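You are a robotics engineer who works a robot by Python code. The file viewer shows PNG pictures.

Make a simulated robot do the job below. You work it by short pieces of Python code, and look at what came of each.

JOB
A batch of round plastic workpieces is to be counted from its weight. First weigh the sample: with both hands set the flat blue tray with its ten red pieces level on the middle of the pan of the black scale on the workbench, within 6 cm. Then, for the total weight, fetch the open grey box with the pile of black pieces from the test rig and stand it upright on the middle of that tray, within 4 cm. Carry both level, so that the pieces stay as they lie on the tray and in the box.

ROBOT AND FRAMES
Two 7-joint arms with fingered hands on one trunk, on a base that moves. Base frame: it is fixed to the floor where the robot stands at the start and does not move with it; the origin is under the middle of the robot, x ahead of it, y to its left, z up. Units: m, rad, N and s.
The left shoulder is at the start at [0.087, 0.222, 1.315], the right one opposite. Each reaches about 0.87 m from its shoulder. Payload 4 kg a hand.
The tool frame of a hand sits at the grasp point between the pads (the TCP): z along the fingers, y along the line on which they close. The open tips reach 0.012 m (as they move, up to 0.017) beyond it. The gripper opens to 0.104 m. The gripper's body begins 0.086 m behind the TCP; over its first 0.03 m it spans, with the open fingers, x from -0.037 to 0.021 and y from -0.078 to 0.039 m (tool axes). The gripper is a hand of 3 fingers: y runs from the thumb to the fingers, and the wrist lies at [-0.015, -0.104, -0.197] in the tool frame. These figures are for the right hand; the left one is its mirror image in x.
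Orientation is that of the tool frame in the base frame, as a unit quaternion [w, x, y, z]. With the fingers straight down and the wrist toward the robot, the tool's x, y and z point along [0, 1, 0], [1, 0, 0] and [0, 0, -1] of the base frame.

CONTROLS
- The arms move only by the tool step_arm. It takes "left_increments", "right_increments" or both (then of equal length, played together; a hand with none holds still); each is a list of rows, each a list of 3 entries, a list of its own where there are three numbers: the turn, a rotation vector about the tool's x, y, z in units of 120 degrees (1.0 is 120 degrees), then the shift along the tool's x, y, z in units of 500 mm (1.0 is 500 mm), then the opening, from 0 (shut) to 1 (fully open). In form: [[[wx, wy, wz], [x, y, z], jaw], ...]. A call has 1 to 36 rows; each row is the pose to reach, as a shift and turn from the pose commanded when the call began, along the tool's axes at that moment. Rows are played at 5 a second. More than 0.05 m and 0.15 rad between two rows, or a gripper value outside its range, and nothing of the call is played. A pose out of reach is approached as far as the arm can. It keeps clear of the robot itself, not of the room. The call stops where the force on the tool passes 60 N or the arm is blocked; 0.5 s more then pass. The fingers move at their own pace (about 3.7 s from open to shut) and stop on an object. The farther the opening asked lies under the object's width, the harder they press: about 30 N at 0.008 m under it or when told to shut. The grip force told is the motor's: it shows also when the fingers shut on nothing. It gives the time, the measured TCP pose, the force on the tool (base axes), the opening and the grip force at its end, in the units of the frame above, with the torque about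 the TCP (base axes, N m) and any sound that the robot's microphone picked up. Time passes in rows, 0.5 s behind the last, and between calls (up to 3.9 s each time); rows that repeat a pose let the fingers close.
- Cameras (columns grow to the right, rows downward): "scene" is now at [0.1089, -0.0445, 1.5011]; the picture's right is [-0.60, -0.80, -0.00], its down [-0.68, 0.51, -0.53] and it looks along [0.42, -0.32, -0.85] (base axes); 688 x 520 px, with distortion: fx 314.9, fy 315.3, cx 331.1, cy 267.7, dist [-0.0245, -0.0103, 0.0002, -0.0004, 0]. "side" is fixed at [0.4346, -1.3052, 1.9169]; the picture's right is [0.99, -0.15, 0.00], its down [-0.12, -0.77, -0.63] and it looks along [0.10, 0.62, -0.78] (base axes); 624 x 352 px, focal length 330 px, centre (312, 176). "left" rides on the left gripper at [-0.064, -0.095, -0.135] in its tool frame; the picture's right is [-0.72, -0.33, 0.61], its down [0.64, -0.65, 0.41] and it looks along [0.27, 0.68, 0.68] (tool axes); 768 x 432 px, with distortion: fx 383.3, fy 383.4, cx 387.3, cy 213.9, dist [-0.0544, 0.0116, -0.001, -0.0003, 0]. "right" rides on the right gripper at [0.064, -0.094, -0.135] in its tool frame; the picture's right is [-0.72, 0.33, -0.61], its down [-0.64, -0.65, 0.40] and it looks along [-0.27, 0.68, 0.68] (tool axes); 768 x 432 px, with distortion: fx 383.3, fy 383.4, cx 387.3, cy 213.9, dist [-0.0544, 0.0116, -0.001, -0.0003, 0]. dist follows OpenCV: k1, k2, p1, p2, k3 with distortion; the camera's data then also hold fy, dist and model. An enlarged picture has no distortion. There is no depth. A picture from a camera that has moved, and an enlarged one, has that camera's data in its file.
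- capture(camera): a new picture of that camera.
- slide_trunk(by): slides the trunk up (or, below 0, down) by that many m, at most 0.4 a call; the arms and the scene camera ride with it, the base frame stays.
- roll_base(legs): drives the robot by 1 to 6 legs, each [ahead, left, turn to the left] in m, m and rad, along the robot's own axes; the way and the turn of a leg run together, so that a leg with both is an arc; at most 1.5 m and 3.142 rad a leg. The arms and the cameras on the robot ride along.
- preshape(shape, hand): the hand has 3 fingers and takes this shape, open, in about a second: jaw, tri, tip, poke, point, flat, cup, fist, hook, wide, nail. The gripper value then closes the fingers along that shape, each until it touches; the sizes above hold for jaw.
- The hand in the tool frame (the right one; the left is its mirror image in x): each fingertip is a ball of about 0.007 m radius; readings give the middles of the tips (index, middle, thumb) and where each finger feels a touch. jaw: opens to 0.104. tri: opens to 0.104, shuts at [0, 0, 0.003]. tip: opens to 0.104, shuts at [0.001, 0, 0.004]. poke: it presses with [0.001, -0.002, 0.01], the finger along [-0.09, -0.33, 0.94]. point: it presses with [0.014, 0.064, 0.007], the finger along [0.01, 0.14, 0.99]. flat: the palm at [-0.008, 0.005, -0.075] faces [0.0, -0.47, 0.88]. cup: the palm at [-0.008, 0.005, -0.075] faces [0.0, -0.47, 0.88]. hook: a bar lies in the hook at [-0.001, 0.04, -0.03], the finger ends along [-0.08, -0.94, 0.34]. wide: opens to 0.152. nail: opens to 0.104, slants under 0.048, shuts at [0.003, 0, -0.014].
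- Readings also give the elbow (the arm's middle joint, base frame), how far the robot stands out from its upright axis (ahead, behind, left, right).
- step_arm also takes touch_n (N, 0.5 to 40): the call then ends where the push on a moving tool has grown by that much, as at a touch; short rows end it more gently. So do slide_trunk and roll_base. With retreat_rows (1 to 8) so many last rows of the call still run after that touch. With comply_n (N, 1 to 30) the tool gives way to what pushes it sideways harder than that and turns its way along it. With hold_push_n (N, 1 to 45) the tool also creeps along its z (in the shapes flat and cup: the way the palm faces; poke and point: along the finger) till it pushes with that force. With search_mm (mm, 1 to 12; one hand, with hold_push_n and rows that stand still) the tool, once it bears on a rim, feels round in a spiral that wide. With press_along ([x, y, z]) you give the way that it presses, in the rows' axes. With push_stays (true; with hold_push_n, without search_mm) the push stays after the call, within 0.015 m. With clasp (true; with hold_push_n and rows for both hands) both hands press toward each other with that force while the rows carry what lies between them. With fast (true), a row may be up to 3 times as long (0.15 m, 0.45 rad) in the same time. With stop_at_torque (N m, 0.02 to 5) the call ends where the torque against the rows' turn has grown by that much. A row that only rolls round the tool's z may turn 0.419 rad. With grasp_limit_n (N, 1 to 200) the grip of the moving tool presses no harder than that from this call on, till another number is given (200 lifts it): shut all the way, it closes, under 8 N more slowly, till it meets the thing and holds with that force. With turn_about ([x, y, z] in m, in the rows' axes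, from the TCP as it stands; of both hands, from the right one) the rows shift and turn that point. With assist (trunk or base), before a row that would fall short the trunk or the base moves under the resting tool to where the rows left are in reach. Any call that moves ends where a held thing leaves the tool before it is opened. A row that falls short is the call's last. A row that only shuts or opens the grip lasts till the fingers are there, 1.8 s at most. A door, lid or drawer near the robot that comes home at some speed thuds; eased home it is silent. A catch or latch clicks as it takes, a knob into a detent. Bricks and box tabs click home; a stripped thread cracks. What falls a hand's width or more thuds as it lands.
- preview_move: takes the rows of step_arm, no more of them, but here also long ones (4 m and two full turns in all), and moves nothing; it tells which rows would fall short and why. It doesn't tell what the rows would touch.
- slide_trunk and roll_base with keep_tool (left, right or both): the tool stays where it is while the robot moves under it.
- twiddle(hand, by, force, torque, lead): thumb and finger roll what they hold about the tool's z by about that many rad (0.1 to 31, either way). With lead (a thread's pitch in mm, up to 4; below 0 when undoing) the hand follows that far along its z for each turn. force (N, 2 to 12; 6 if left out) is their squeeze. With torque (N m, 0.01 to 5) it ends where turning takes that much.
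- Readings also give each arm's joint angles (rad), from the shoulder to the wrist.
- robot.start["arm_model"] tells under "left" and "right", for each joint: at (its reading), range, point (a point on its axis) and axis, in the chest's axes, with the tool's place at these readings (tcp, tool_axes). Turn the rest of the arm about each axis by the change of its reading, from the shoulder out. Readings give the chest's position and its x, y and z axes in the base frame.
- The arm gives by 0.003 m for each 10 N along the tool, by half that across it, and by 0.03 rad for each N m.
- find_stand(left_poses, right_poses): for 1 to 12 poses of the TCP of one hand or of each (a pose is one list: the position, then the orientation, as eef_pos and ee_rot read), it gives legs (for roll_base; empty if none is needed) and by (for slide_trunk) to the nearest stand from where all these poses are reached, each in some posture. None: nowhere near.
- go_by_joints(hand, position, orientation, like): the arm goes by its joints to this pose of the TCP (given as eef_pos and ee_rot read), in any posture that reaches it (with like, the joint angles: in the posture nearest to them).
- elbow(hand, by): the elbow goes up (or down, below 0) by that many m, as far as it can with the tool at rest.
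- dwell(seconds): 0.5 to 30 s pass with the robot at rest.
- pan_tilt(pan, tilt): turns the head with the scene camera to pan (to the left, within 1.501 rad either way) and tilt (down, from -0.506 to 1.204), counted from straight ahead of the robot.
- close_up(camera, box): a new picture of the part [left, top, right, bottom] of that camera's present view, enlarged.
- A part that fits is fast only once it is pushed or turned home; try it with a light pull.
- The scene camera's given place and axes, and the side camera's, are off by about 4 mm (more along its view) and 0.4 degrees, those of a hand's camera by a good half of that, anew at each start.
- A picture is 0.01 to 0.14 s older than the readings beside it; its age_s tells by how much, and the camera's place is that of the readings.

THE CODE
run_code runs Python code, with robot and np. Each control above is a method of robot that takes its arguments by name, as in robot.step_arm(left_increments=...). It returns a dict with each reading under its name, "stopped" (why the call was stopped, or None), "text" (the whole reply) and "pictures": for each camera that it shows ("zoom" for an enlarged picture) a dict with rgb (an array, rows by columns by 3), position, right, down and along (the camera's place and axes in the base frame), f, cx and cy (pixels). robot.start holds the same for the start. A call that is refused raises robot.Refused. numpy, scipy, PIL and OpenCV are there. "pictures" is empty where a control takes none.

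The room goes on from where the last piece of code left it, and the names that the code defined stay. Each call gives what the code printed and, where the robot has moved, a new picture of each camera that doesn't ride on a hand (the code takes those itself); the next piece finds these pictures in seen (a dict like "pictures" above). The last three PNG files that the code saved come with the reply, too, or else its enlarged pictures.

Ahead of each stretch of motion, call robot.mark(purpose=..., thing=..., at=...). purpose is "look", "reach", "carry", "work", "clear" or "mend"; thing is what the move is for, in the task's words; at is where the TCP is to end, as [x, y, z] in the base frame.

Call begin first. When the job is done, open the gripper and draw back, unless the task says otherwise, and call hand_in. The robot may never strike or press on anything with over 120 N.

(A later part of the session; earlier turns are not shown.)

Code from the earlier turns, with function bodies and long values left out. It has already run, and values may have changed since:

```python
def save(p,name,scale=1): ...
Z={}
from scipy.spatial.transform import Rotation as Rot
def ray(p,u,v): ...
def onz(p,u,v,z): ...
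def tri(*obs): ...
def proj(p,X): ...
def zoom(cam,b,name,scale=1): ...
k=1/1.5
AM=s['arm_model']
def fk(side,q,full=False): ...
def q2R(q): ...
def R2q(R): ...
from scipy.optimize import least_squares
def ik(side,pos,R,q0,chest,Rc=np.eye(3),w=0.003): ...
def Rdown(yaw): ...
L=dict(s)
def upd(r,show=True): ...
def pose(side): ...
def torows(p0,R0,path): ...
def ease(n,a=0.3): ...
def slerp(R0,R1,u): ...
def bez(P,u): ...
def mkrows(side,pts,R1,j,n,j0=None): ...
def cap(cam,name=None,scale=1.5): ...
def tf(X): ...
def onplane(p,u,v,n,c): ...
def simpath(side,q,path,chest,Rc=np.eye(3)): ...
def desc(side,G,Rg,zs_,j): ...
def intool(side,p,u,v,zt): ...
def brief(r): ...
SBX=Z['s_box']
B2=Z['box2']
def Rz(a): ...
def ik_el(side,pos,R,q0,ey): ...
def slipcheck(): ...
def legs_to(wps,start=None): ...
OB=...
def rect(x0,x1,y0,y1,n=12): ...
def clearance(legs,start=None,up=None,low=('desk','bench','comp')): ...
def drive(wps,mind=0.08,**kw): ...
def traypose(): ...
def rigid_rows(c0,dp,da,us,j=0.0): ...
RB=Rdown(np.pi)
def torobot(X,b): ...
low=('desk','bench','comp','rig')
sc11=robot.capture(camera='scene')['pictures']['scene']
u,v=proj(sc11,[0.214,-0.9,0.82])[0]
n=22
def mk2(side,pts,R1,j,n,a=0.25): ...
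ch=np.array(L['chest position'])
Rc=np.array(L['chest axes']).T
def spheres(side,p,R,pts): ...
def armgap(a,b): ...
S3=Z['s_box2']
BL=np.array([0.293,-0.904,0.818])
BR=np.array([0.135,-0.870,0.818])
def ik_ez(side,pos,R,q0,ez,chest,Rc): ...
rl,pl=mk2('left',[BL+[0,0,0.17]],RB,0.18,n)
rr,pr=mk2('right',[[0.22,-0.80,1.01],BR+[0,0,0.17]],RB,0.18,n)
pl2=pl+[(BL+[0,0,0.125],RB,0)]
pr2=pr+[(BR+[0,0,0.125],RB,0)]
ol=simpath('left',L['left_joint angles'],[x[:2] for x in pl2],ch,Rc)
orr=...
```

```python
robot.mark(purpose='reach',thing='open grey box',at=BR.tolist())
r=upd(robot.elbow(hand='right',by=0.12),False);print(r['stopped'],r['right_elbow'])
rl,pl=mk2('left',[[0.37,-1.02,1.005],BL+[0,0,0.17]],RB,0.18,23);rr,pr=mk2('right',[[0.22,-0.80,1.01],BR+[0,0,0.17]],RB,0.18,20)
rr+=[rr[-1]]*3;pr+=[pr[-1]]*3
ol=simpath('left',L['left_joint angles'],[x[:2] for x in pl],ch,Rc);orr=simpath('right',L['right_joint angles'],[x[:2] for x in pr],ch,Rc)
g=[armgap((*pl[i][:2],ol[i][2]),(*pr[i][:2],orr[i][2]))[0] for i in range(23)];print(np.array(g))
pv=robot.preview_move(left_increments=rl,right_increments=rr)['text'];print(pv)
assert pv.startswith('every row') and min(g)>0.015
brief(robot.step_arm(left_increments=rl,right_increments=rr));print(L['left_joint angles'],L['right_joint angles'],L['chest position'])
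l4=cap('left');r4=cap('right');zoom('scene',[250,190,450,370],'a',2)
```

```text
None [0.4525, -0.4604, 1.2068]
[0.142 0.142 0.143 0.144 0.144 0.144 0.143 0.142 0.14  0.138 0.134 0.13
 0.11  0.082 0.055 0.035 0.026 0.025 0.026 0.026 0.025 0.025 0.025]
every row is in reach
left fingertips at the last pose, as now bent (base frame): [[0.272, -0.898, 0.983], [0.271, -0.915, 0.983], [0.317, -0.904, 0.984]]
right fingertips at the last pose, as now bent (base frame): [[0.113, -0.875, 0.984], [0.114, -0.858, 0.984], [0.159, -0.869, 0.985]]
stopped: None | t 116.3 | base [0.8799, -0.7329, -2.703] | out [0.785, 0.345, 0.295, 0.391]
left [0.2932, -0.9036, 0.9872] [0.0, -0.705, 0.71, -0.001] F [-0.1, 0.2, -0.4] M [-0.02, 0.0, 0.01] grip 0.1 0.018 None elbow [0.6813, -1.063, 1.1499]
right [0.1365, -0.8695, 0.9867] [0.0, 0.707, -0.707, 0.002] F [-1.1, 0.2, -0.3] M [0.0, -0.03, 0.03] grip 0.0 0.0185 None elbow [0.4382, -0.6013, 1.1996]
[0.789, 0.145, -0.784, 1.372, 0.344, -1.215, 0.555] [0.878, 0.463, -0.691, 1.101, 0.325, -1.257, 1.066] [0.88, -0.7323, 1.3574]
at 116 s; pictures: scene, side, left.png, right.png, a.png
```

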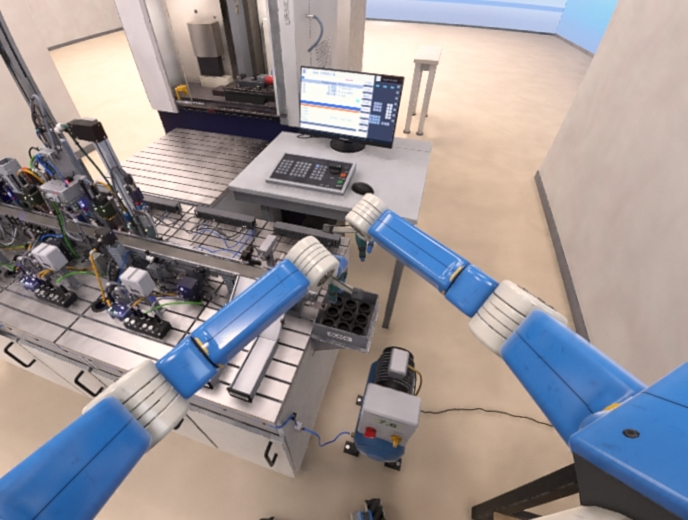

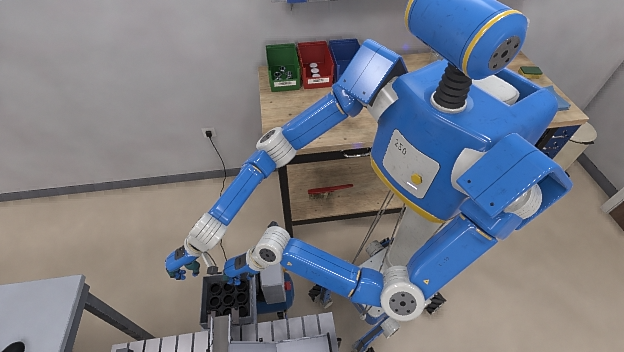

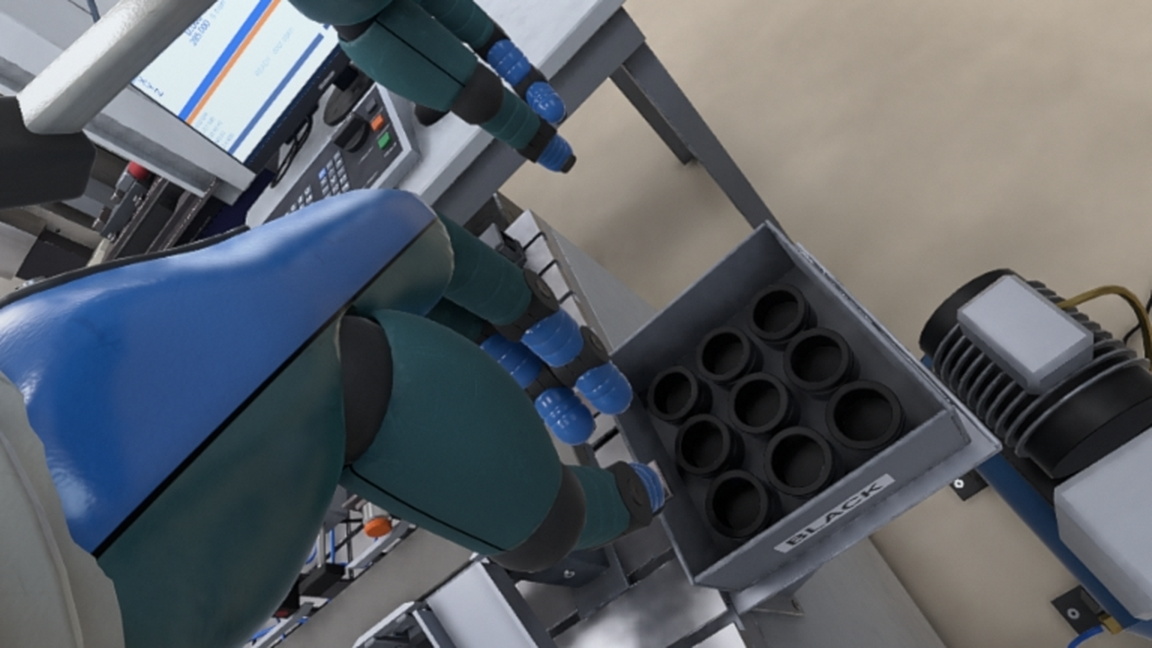

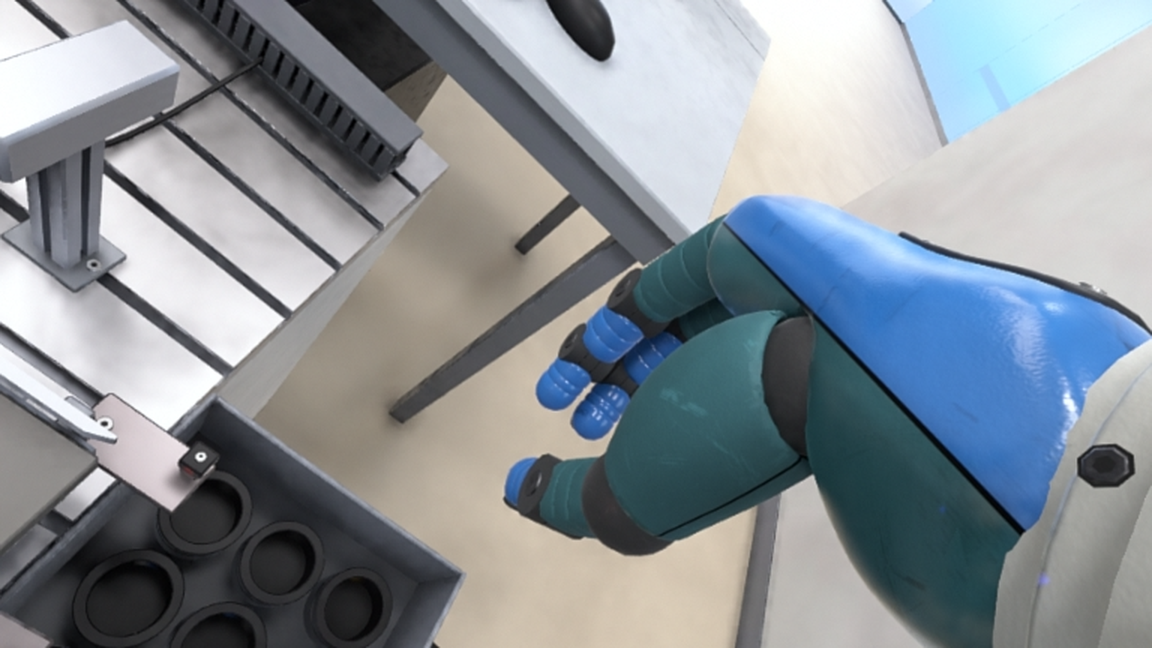

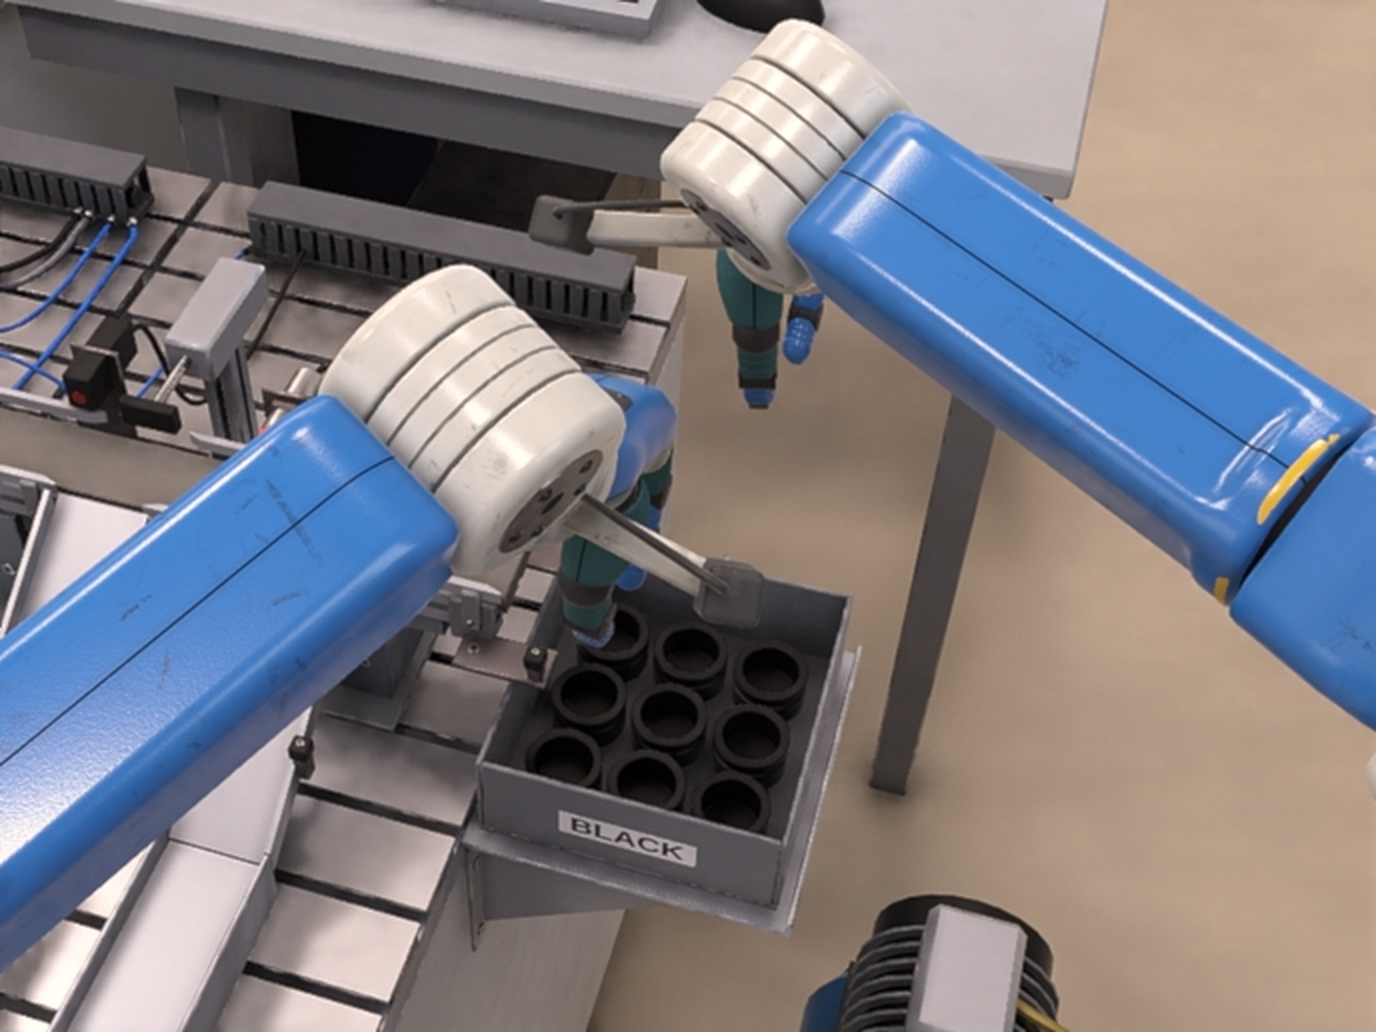

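```python
print('left cam',[onz(l4,u*k,v*k,0.8305)[:2].round(4).tolist() for u,v in((953,408),(692,583),(767,221),(609,358))])
print('right cam',[onz(r4,u*k,v*k,0.8305)[:2].round(4).tolist() for u,v in((466,574),(216,396))],onz(r4,201*k,456*k,0.879))
print(tri((l4,767*k,221*k),(r4,466*k,574*k),(SBX,710/2,706/2)),tri((l4,953*k,408*k),(SBX,273/2,675/2),(B2,714/2,135/2)))
brief(robot.slide_trunk(by=-0.125))
l5=cap('left');r5=cap('right');zoom('side',[170,240,320,352],'a',2)
```

```text
left cam [[0.294, -0.8126], [0.292, -0.9654], [0.1378, -0.8111], [0.1381, -0.9481]]
right cam [[0.132, -0.8124], [0.13, -0.9635]] [ 0.16699685 -0.94741743  0.879     ]
(array([ 0.1346, -0.8113,  0.8297]), [0.0019, 0.0028, 0.0015]) (array([ 0.2946, -0.8125,  0.831 ]), [0.0004, 0.0011, 0.0008])
stopped: None | t 118.5 | base [0.8799, -0.7329, -2.703] | out [0.785, 0.345, 0.295, 0.392]
left [0.2941, -0.9031, 0.8633] [0.0, -0.705, 0.71, 0.0] F [0.3, -0.5, 0.4] M [-0.03, 0.0, -0.02] grip 0.0 0.018 None elbow [0.6863, -1.0616, 1.019]
right [0.1372, -0.8684, 0.8641] [0.0, 0.707, -0.707, 0.002] F [-0.1, -0.5, -0.7] M [-0.04, 0.02, 0.01] grip 0.0 0.0185 None elbow [0.4398, -0.5977, 1.0724]
at 118 s; pictures: scene, side, left.png, right.png, a.png
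```

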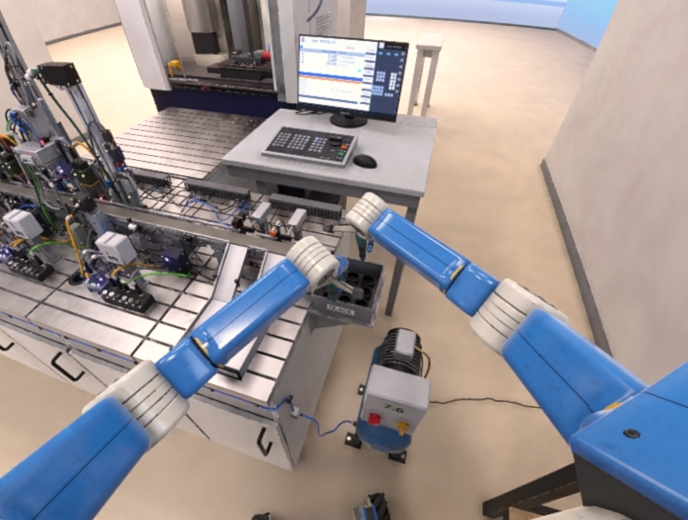

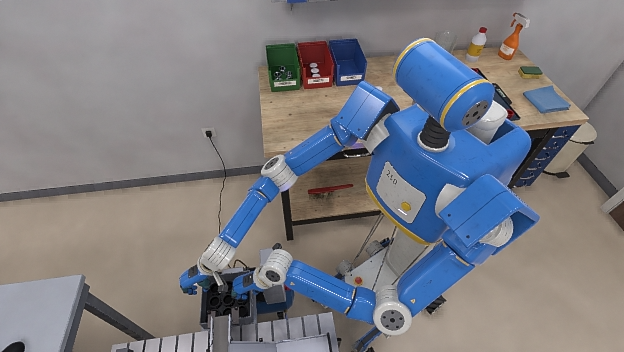

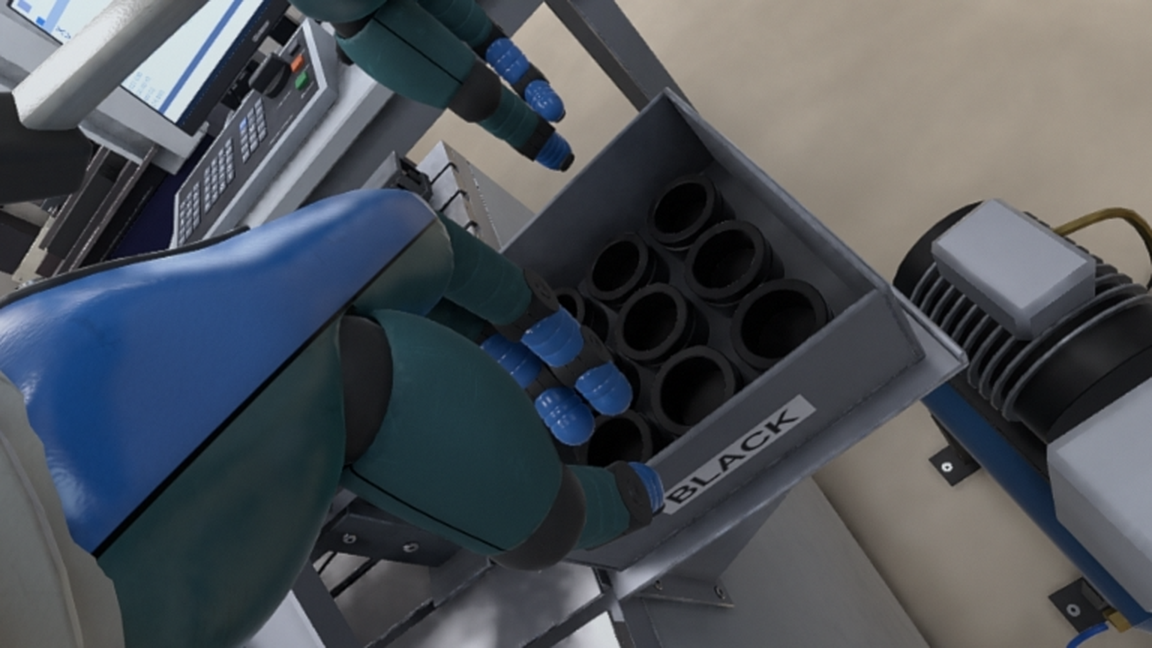

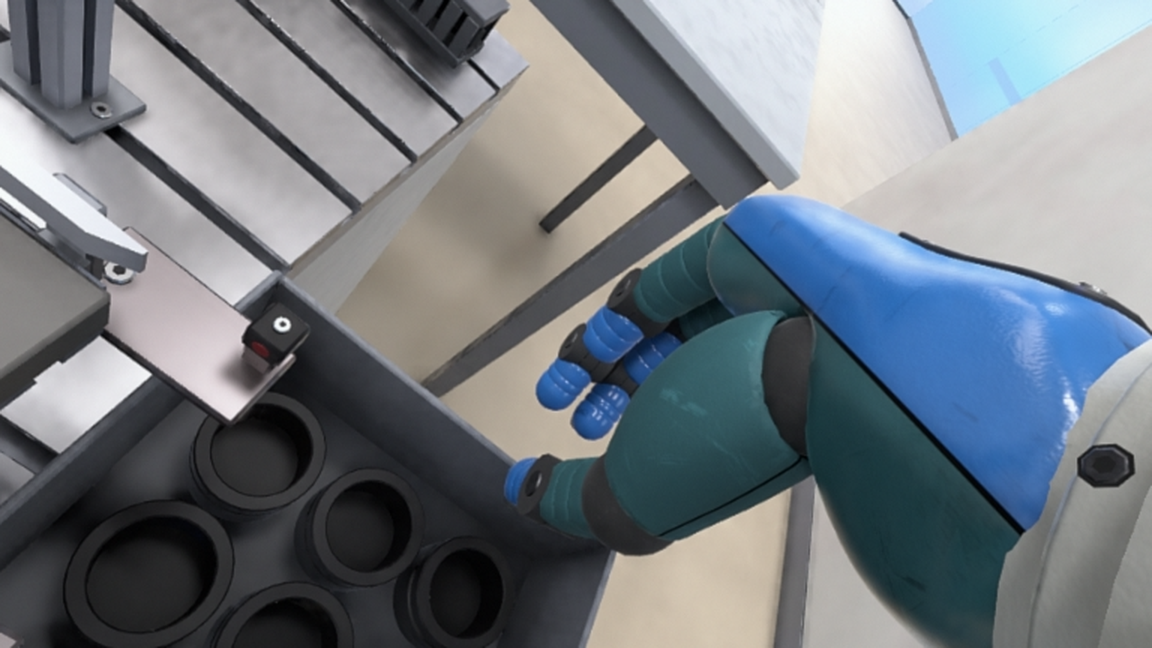

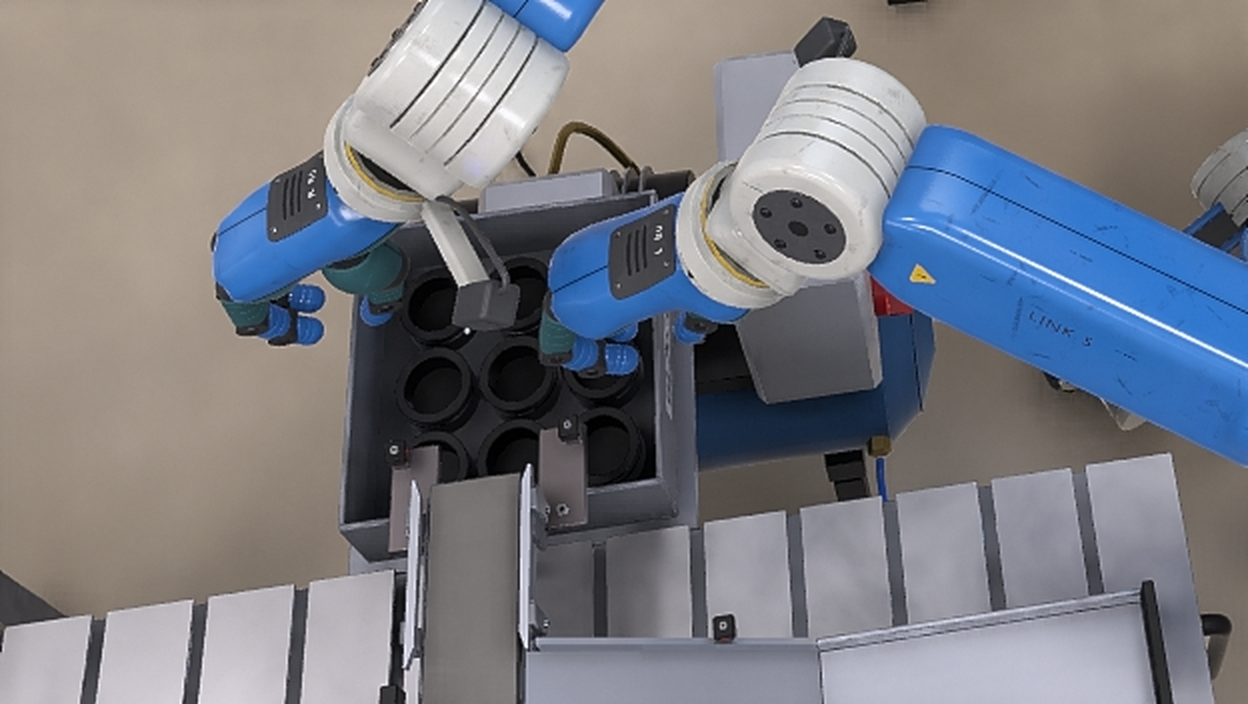

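```python
print('NE',tri((l4,953*k,408*k),(l5,886*k,286*k)),'NW',tri((l4,767*k,221*k),(l5,668*k,88*k)),'NW r',tri((r4,466*k,574*k),(r5,617*k,548*k)),'SW',tri((r4,216*k,396*k),(r5,278*k,269*k)))
for z in(.828,.8305):
    print(z,'E wall',onz(l5,700*k,424*k,z).round(4),onz(l5,860*k,304*k,z).round(4),'W wall L',onz(l5,600*k,156*k,z).round(4),'W wall',onz(r5,480*k,439*k,z).round(4),onz(r5,380*k,355*k,z).round(4))
print('piece top',tri((l4,862*k,416*k),(l5,779*k,326*k)),tri((r4,275*k,564*k),(r5,364*k,527*k)))
print('plate',tri((r4,172*k,511*k),(r5,231*k,420*k)))
```

```text
NE (array([ 0.2941, -0.812 ,  0.8303]), [0.0005, 0.0005]) NW (array([ 0.1363, -0.8099,  0.8286]), [0.0011, 0.0011]) NW r (array([ 0.1293, -0.8074,  0.8199]), [0.001, 0.001]) SW (array([ 0.1292, -0.964 ,  0.8279]), [0.0003, 0.0003])
0.828 E wall [ 0.2908 -0.8838  0.828 ] [ 0.2923 -0.8202  0.828 ] W wall L [ 0.1362 -0.8552  0.828 ] W wall [ 0.1329 -0.8801  0.828 ] [ 0.131  -0.9237  0.828 ]
0.8305 E wall [ 0.2922 -0.8831  0.8305] [ 0.2937 -0.8205  0.8305] W wall L [ 0.1399 -0.8549  0.8305] W wall [ 0.1343 -0.8809  0.8305] [ 0.1324 -0.9239  0.8305]
piece top (array([ 0.2573, -0.845 ,  0.7917]), [0.001, 0.001]) (array([ 0.1697, -0.8922,  0.8029]), [0.0004, 0.0004])
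plate (array([ 0.1824, -0.9424,  0.8533]), [0.0004, 0.0004])
at 118 s; pictures: none, as the robot has not moved
```

```python
BL=np.array([0.2925,-0.903,0.821]);BR=np.array([0.135,-0.873,0.821]);RB=Rdown(np.pi-0.012)
robot.mark(purpose='reach',thing='open grey box',at=BR.tolist())
rl,_=mk2('left',[BL+[0,0,.03],BL],RB,0.18,9,0.3);rr,_=mk2('right',[BR+[0,0,.03],BR],RB,0.18,9,0.3)
r=brief(robot.step_arm(left_increments=rl,right_increments=rr,touch_n=5))
if r['stopped'] is None:
    rows=[[[0,0,0],[0,0,0],0.0]]*2
    brief(robot.step_arm(left_increments=rows,right_increments=rows))
l6=cap('left');r6=cap('right');zoom('side',[170,240,320,352],'a',2)
```

```text
stopped: None | t 121.1 | base [0.8799, -0.7329, -2.703] | out [0.788, 0.345, 0.295, 0.371]
left [0.2912, -0.9029, 0.8209] [0.0, -0.705, 0.71, -0.001] F [-0.5, 0.7, -0.4] M [0.01, 0.0, 0.0] grip 0.0 0.018 None elbow [0.6903, -1.0528, 1.011]
right [0.1348, -0.8745, 0.8189] [-0.001, -0.704, 0.711, 0.0] F [0.2, 0.4, -0.3] M [-0.03, -0.01, -0.04] grip 0.0 0.0185 None elbow [0.446, -0.6153, 1.0596]
stopped: None | t 122.9 | base [0.8799, -0.7329, -2.703] | out [0.782, 0.345, 0.295, 0.371]
left [0.2908, -0.9027, 0.8207] [0.0, -0.705, 0.71, 0.0] F [-1.6, 0.2, -0.5] M [0.0, 0.07, -0.03] grip 30.2 0.0002 [[-0.006, 0.0028, 0.0032], [0.0115, 0.0014, 0.0038], [-0.0001, -0.001, 0.0018]] elbow [0.6903, -1.0528, 1.011]
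right [0.1349, -0.8741, 0.8185] [-0.001, -0.704, 0.711, 0.0] F [1.4, 0.3, 0.3] M [-0.01, 0.05, -0.05] grip 30.0 0.0 [[0.0064, 0.0016, 0.0032], [-0.0078, 0.0016, 0.0033], [0.0011, -0.0005, 0.0024]] elbow [0.446, -0.6153, 1.0596]
at 123 s; pictures: scene, side, left.png, right.png, a.png
```

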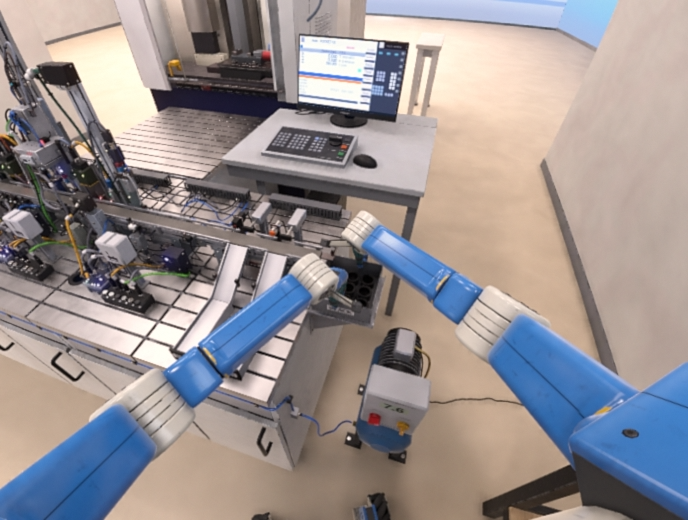

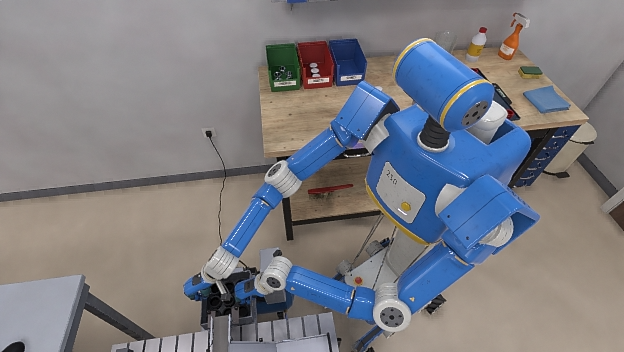

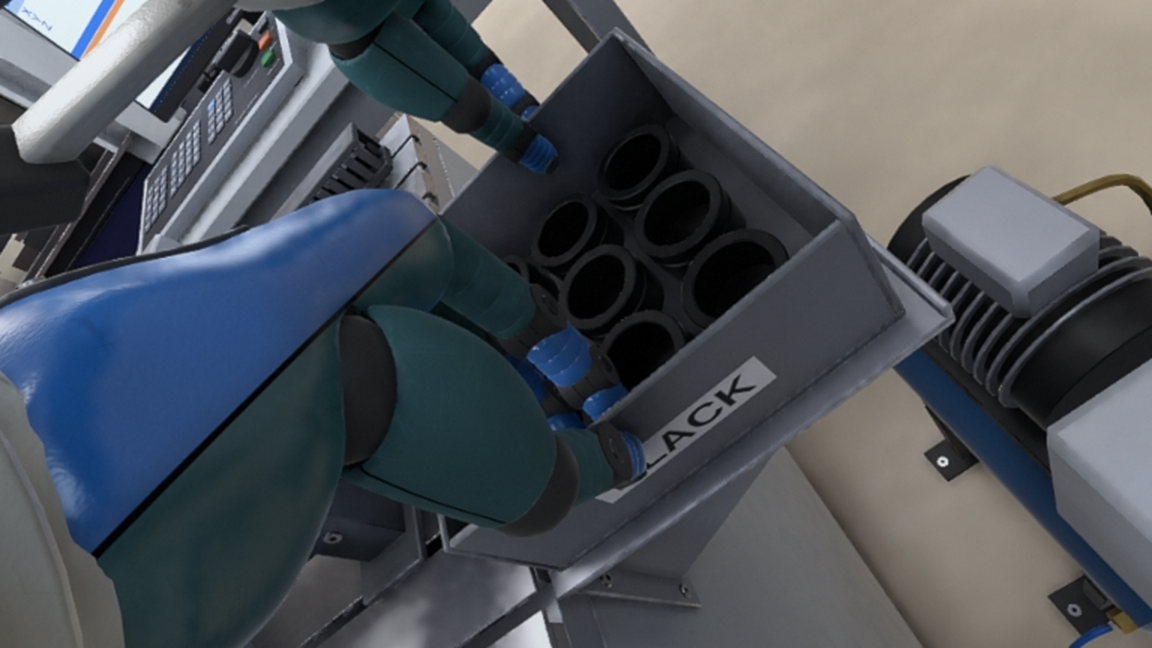

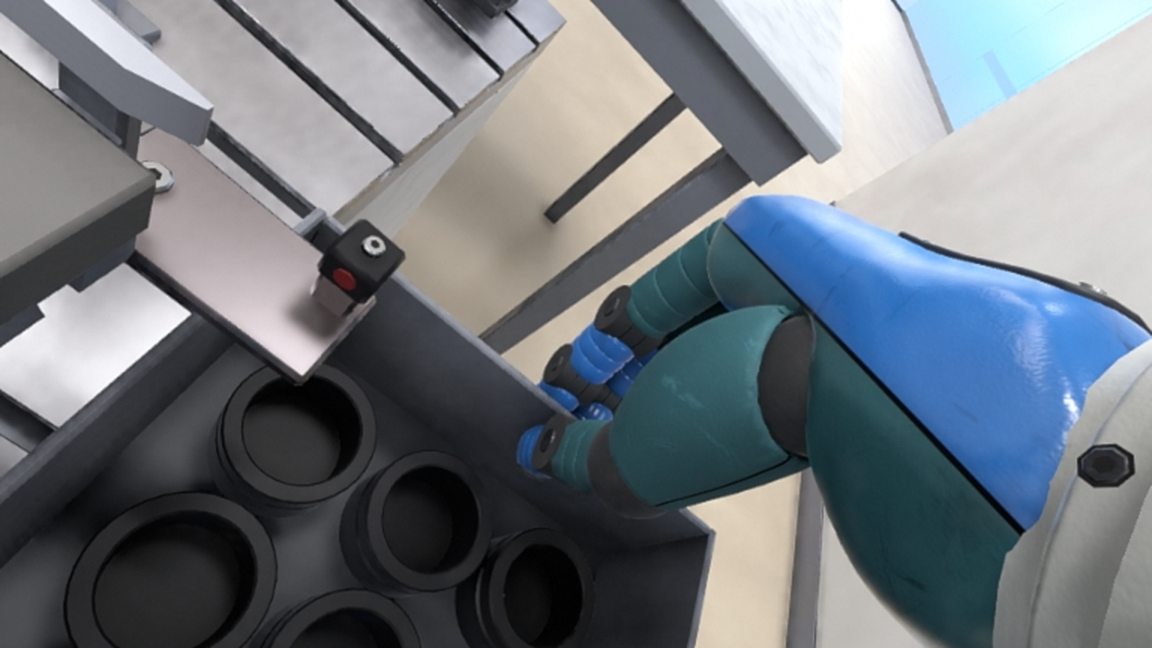

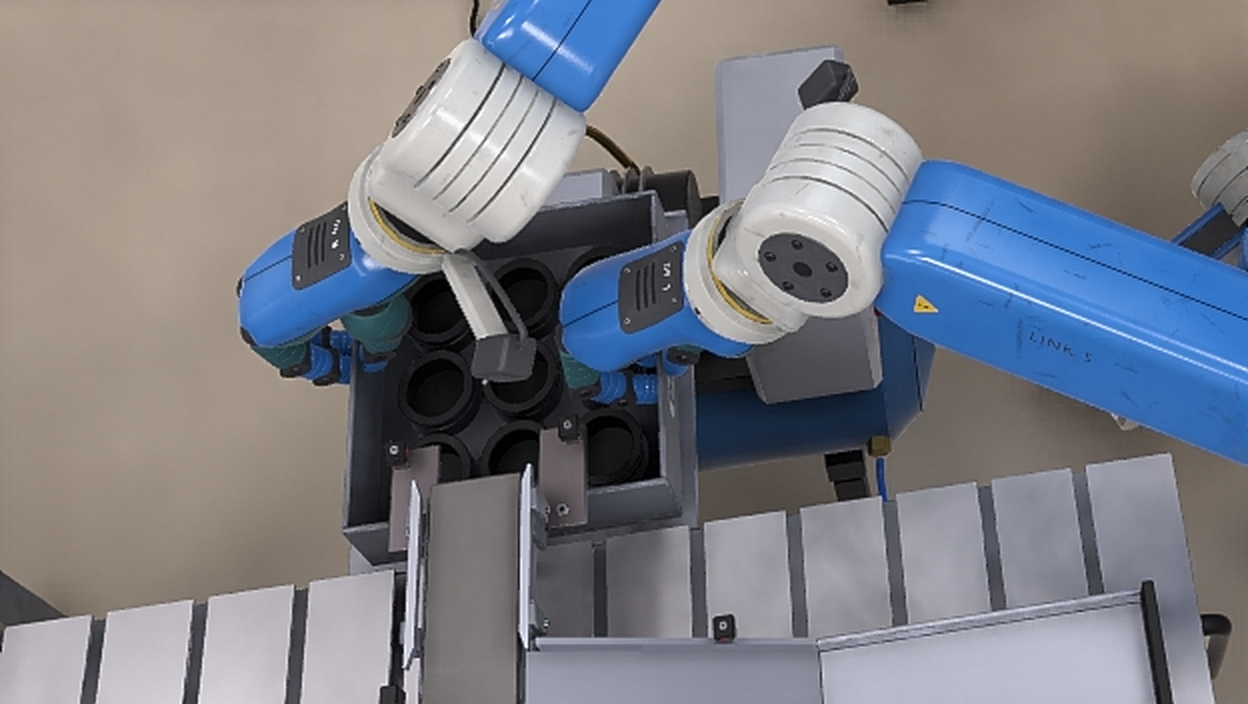

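```python
print('lip',tri((l6,951*k,306*k),(SBX,281/2,796/2)),'box foot',tri((l6,903*k,314*k),(SBX,338/2,792/2),(S3,910/2,907/2)),'plate',tri((r6,301*k,380*k),(SBX,812/2,341/2)))
BC0=np.array([0.2135,-0.8888,0.771]);BG={sd_:pose(sd_) for sd_ in('left','right')}
def shift_rows(ds,j=0.0):
    return {sd_+'_increments':[[[0,0,0],(pose(sd_)[1].T@np.array(d)/0.5).tolist(),j] for d in ds] for sd_ in('left','right')}
ds=[[0,0,0.003],[0,0,0.007],[0,0,0.0115],[0,0.001,0.0145],[0,0.004,0.0155]]+[[0,y,0.016] for y in np.arange(0.009,0.0405,0.005)]+[[0,.044,.017],[0,.048,.019],[0,.051,.022],[0,0.053,0.025]]
robot.mark(purpose='carry',thing='open grey box',at=[1.44,-0.053,0.969])
r=brief(robot.step_arm(**shift_rows(ds),touch_n=7))
l7=cap('left');r7=cap('right');zoom('side',[170,240,320,352],'a',2)
```

```text
lip (array([ 0.3066, -0.8027,  0.779 ]), [0.0001, 0.0001]) box foot (array([ 0.2954, -0.8113,  0.7716]), [0.001, 0.001, 0.0008]) plate (array([ 0.188 , -0.9414,  0.862 ]), [0.001, 0.001])
stopped: None | t 126.7 | base [0.8799, -0.7329, -2.703] | out [0.759, 0.345, 0.295, 0.427]
left [0.2917, -0.8498, 0.8439] [-0.001, -0.704, 0.71, 0.001] F [-4.3, 0.7, -1.3] M [0.03, 0.05, -0.08] grip 30.6 0.0002 [[-0.0061, 0.0012, 0.0032], [0.0122, 0.0017, 0.0034], [0.0011, -0.0003, 0.002]] elbow [0.6792, -1.0257, 1.014]
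right [0.1349, -0.8204, 0.8439] [0.0, -0.704, 0.711, 0.0] F [3.8, -0.9, -3.0] M [-0.02, 0.02, 0.03] grip 29.9 0.0 [[0.0056, 0.0006, 0.0032], [-0.0107, 0.001, 0.0034], [0.0011, -0.0022, 0.0024]] elbow [0.4479, -0.5567, 1.0622]
at 127 s; pictures: scene, side, left.png, right.png, a.png
```

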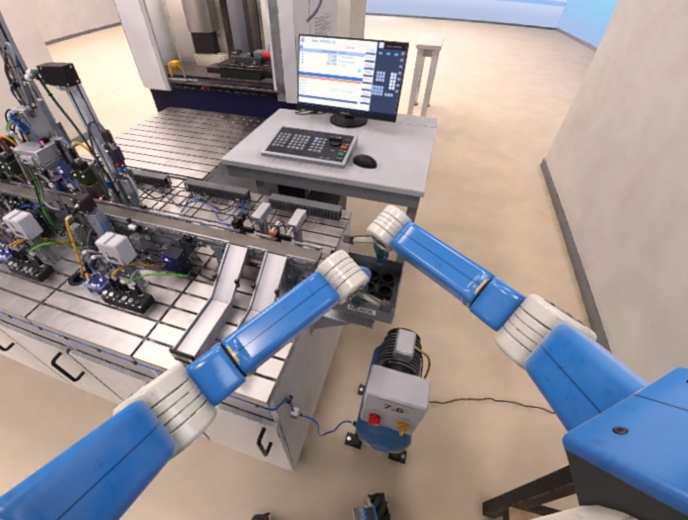

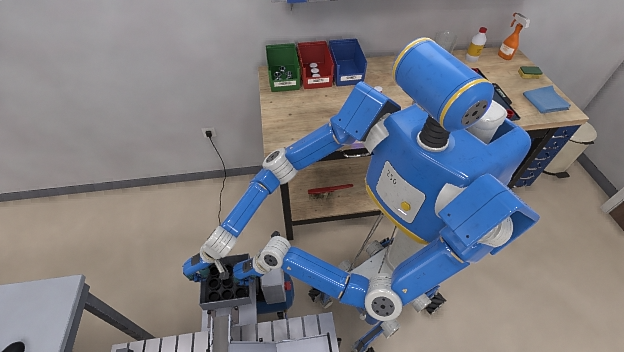

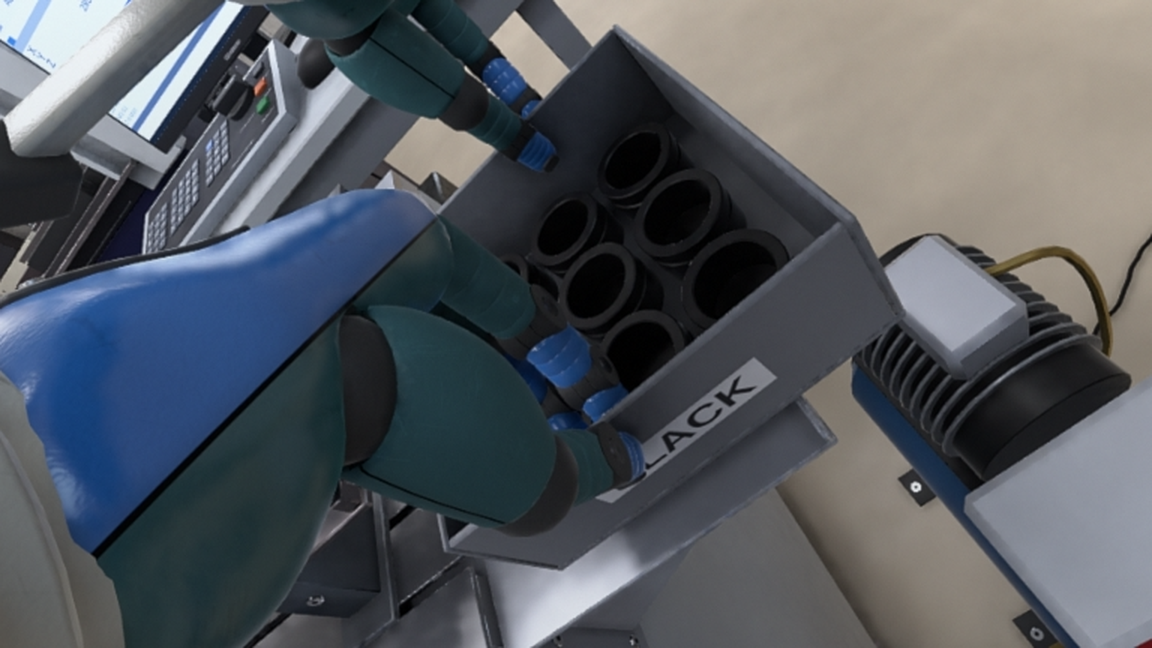

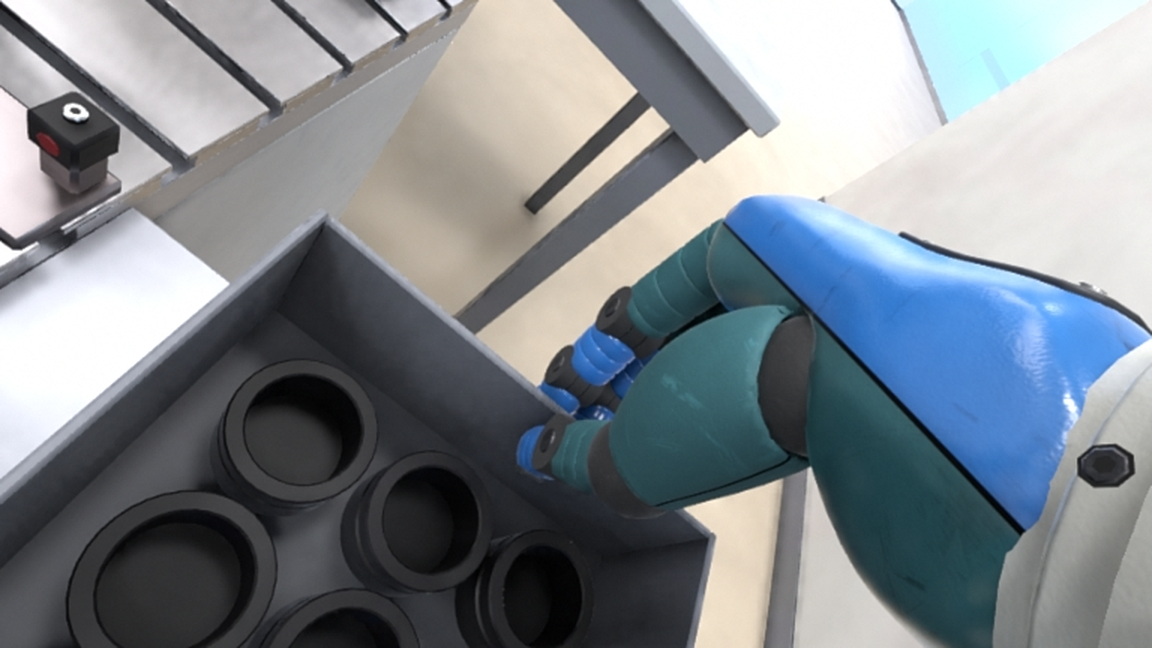

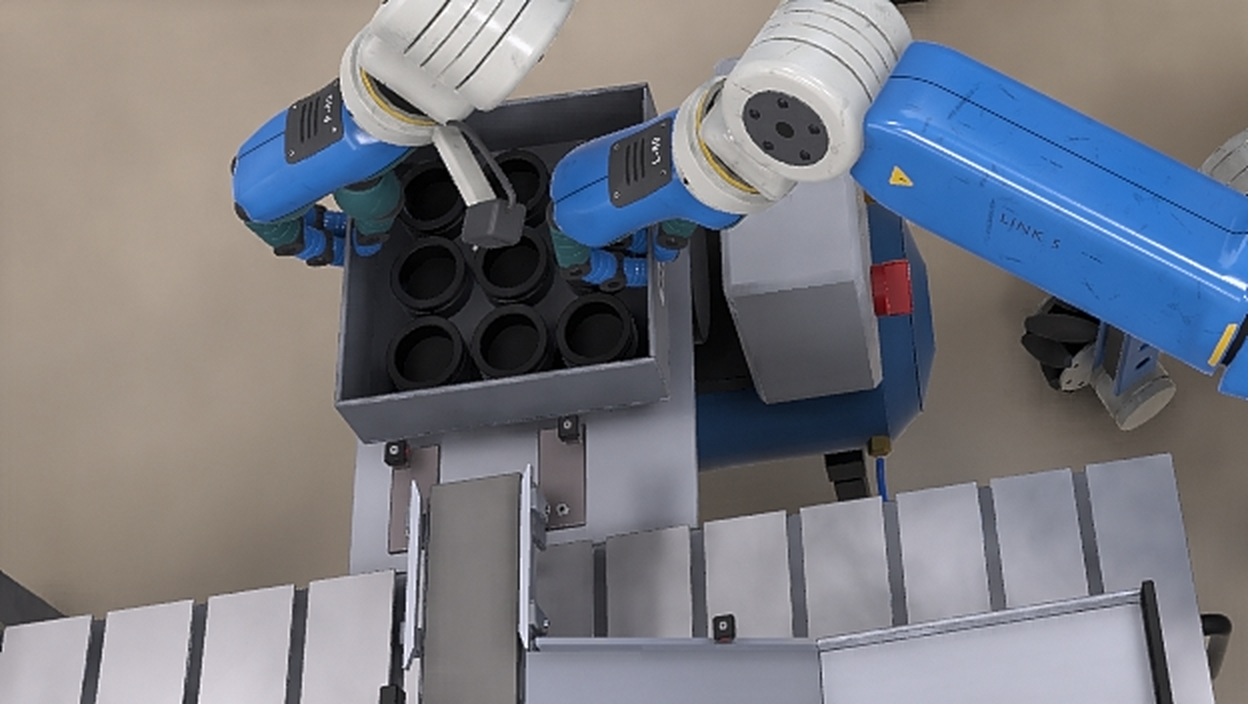

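```python
robot.mark(purpose='carry',thing='open grey box',at=[1.44,-0.053,0.969])
r=brief(robot.slide_trunk(by=0.19));assert r['stopped'] is None
UP=np.vstack([rect(-0.15,0.4,-0.43,0.30),rect(0.3,0.77,-0.35,0.1)])
drive([[1.13,-0.79,np.radians(195)],[1.544,-0.796,np.radians(116.5)]],mind=0.035,low=low)
def boxpose():
    pl,Rl=pose('left');pr,Rr=pose('right');Rs=[Rl@BG['left'][1].T,Rr@BG['right'][1].T]
    a=np.mean([np.arctan2(R[1,0],R[0,0]) for R in Rs])
    return (pl+pr)/2+Rz(a)@(BC0-(BG['left'][0]+BG['right'][0])/2),a-0.012
print(boxpose())
l8=cap('left');r8=cap('right')
sc12=robot.capture(camera='scene')['pictures']['scene'];u,v=proj(sc12,[1.425,-0.13,0.95])[0];zoom('scene',[int(u-100),int(v-80),int(u+100),int(v+80)],'a',2)
```

```text
stopped: None | t 129.6 | base [0.88, -0.7329, -2.703] | out [0.76, 0.345, 0.295, 0.427]
left [0.2917, -0.8509, 1.0337] [-0.001, -0.705, 0.71, -0.001] F [-3.7, 0.4, -1.5] M [0.02, 0.05, -0.04] grip 30.1 0.0003 [[-0.0056, 0.0018, 0.0028], [0.0108, 0.002, 0.0041], [0.0007, -0.0007, 0.0024]] elbow [0.6794, -1.0301, 1.2093]
right [0.1348, -0.8216, 1.0319] [0.0, -0.704, 0.711, 0.0] F [3.5, -1.5, -2.7] M [0.01, 0.02, 0.08] grip 29.8 0.0 [[0.0061, 0.0013, 0.0035], [-0.0095, 0.0012, 0.003], [0.0015, -0.0018, 0.0032]] elbow [0.4473, -0.5563, 1.2485]
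[[-0.216, 0.14, -0.177], [-0.411, -0.178, -1.37]] ({'wallN': 0.261, 'rig': 0.062, 'bench': 0.072, 'comp': 0.049, 'rigtall': 0.301}, array([ 1.544, -0.796, -4.25 ]))
stopped: None | t 135.1 | base [1.5509, -0.8023, 2.013] | out [0.761, 0.333, 0.303, 0.426]
left [1.4312, -0.2084, 1.0332] [0.001, 0.002, 1.0, 0.0] F [1.4, 4.1, -1.8] M [0.02, 0.01, -0.09] grip 30.1 0.0002 [[-0.0047, 0.0022, 0.0029], [0.0133, 0.0022, 0.0043], [0.0006, -0.0013, 0.0023]] elbow [1.2533, -0.5919, 1.2055]
right [1.4587, -0.0524, 1.0337] [0.001, 0.002, 1.0, 0.0] F [-1.8, -4.7, -1.5] M [0.02, -0.03, 0.02] grip 30.1 0.0 [[0.0048, 0.0008, 0.0033], [-0.0116, 0.001, 0.0042], [-0.0005, -0.0017, 0.0027]] elbow [1.727, -0.3639, 1.2512]
>> cut short: leg 2
(array([ 1.44455292, -0.13105178,  0.98485   ]), np.float64(-1.5783177438560847))
at 135 s; pictures: scene, side, left.png, right.png, a.png
```

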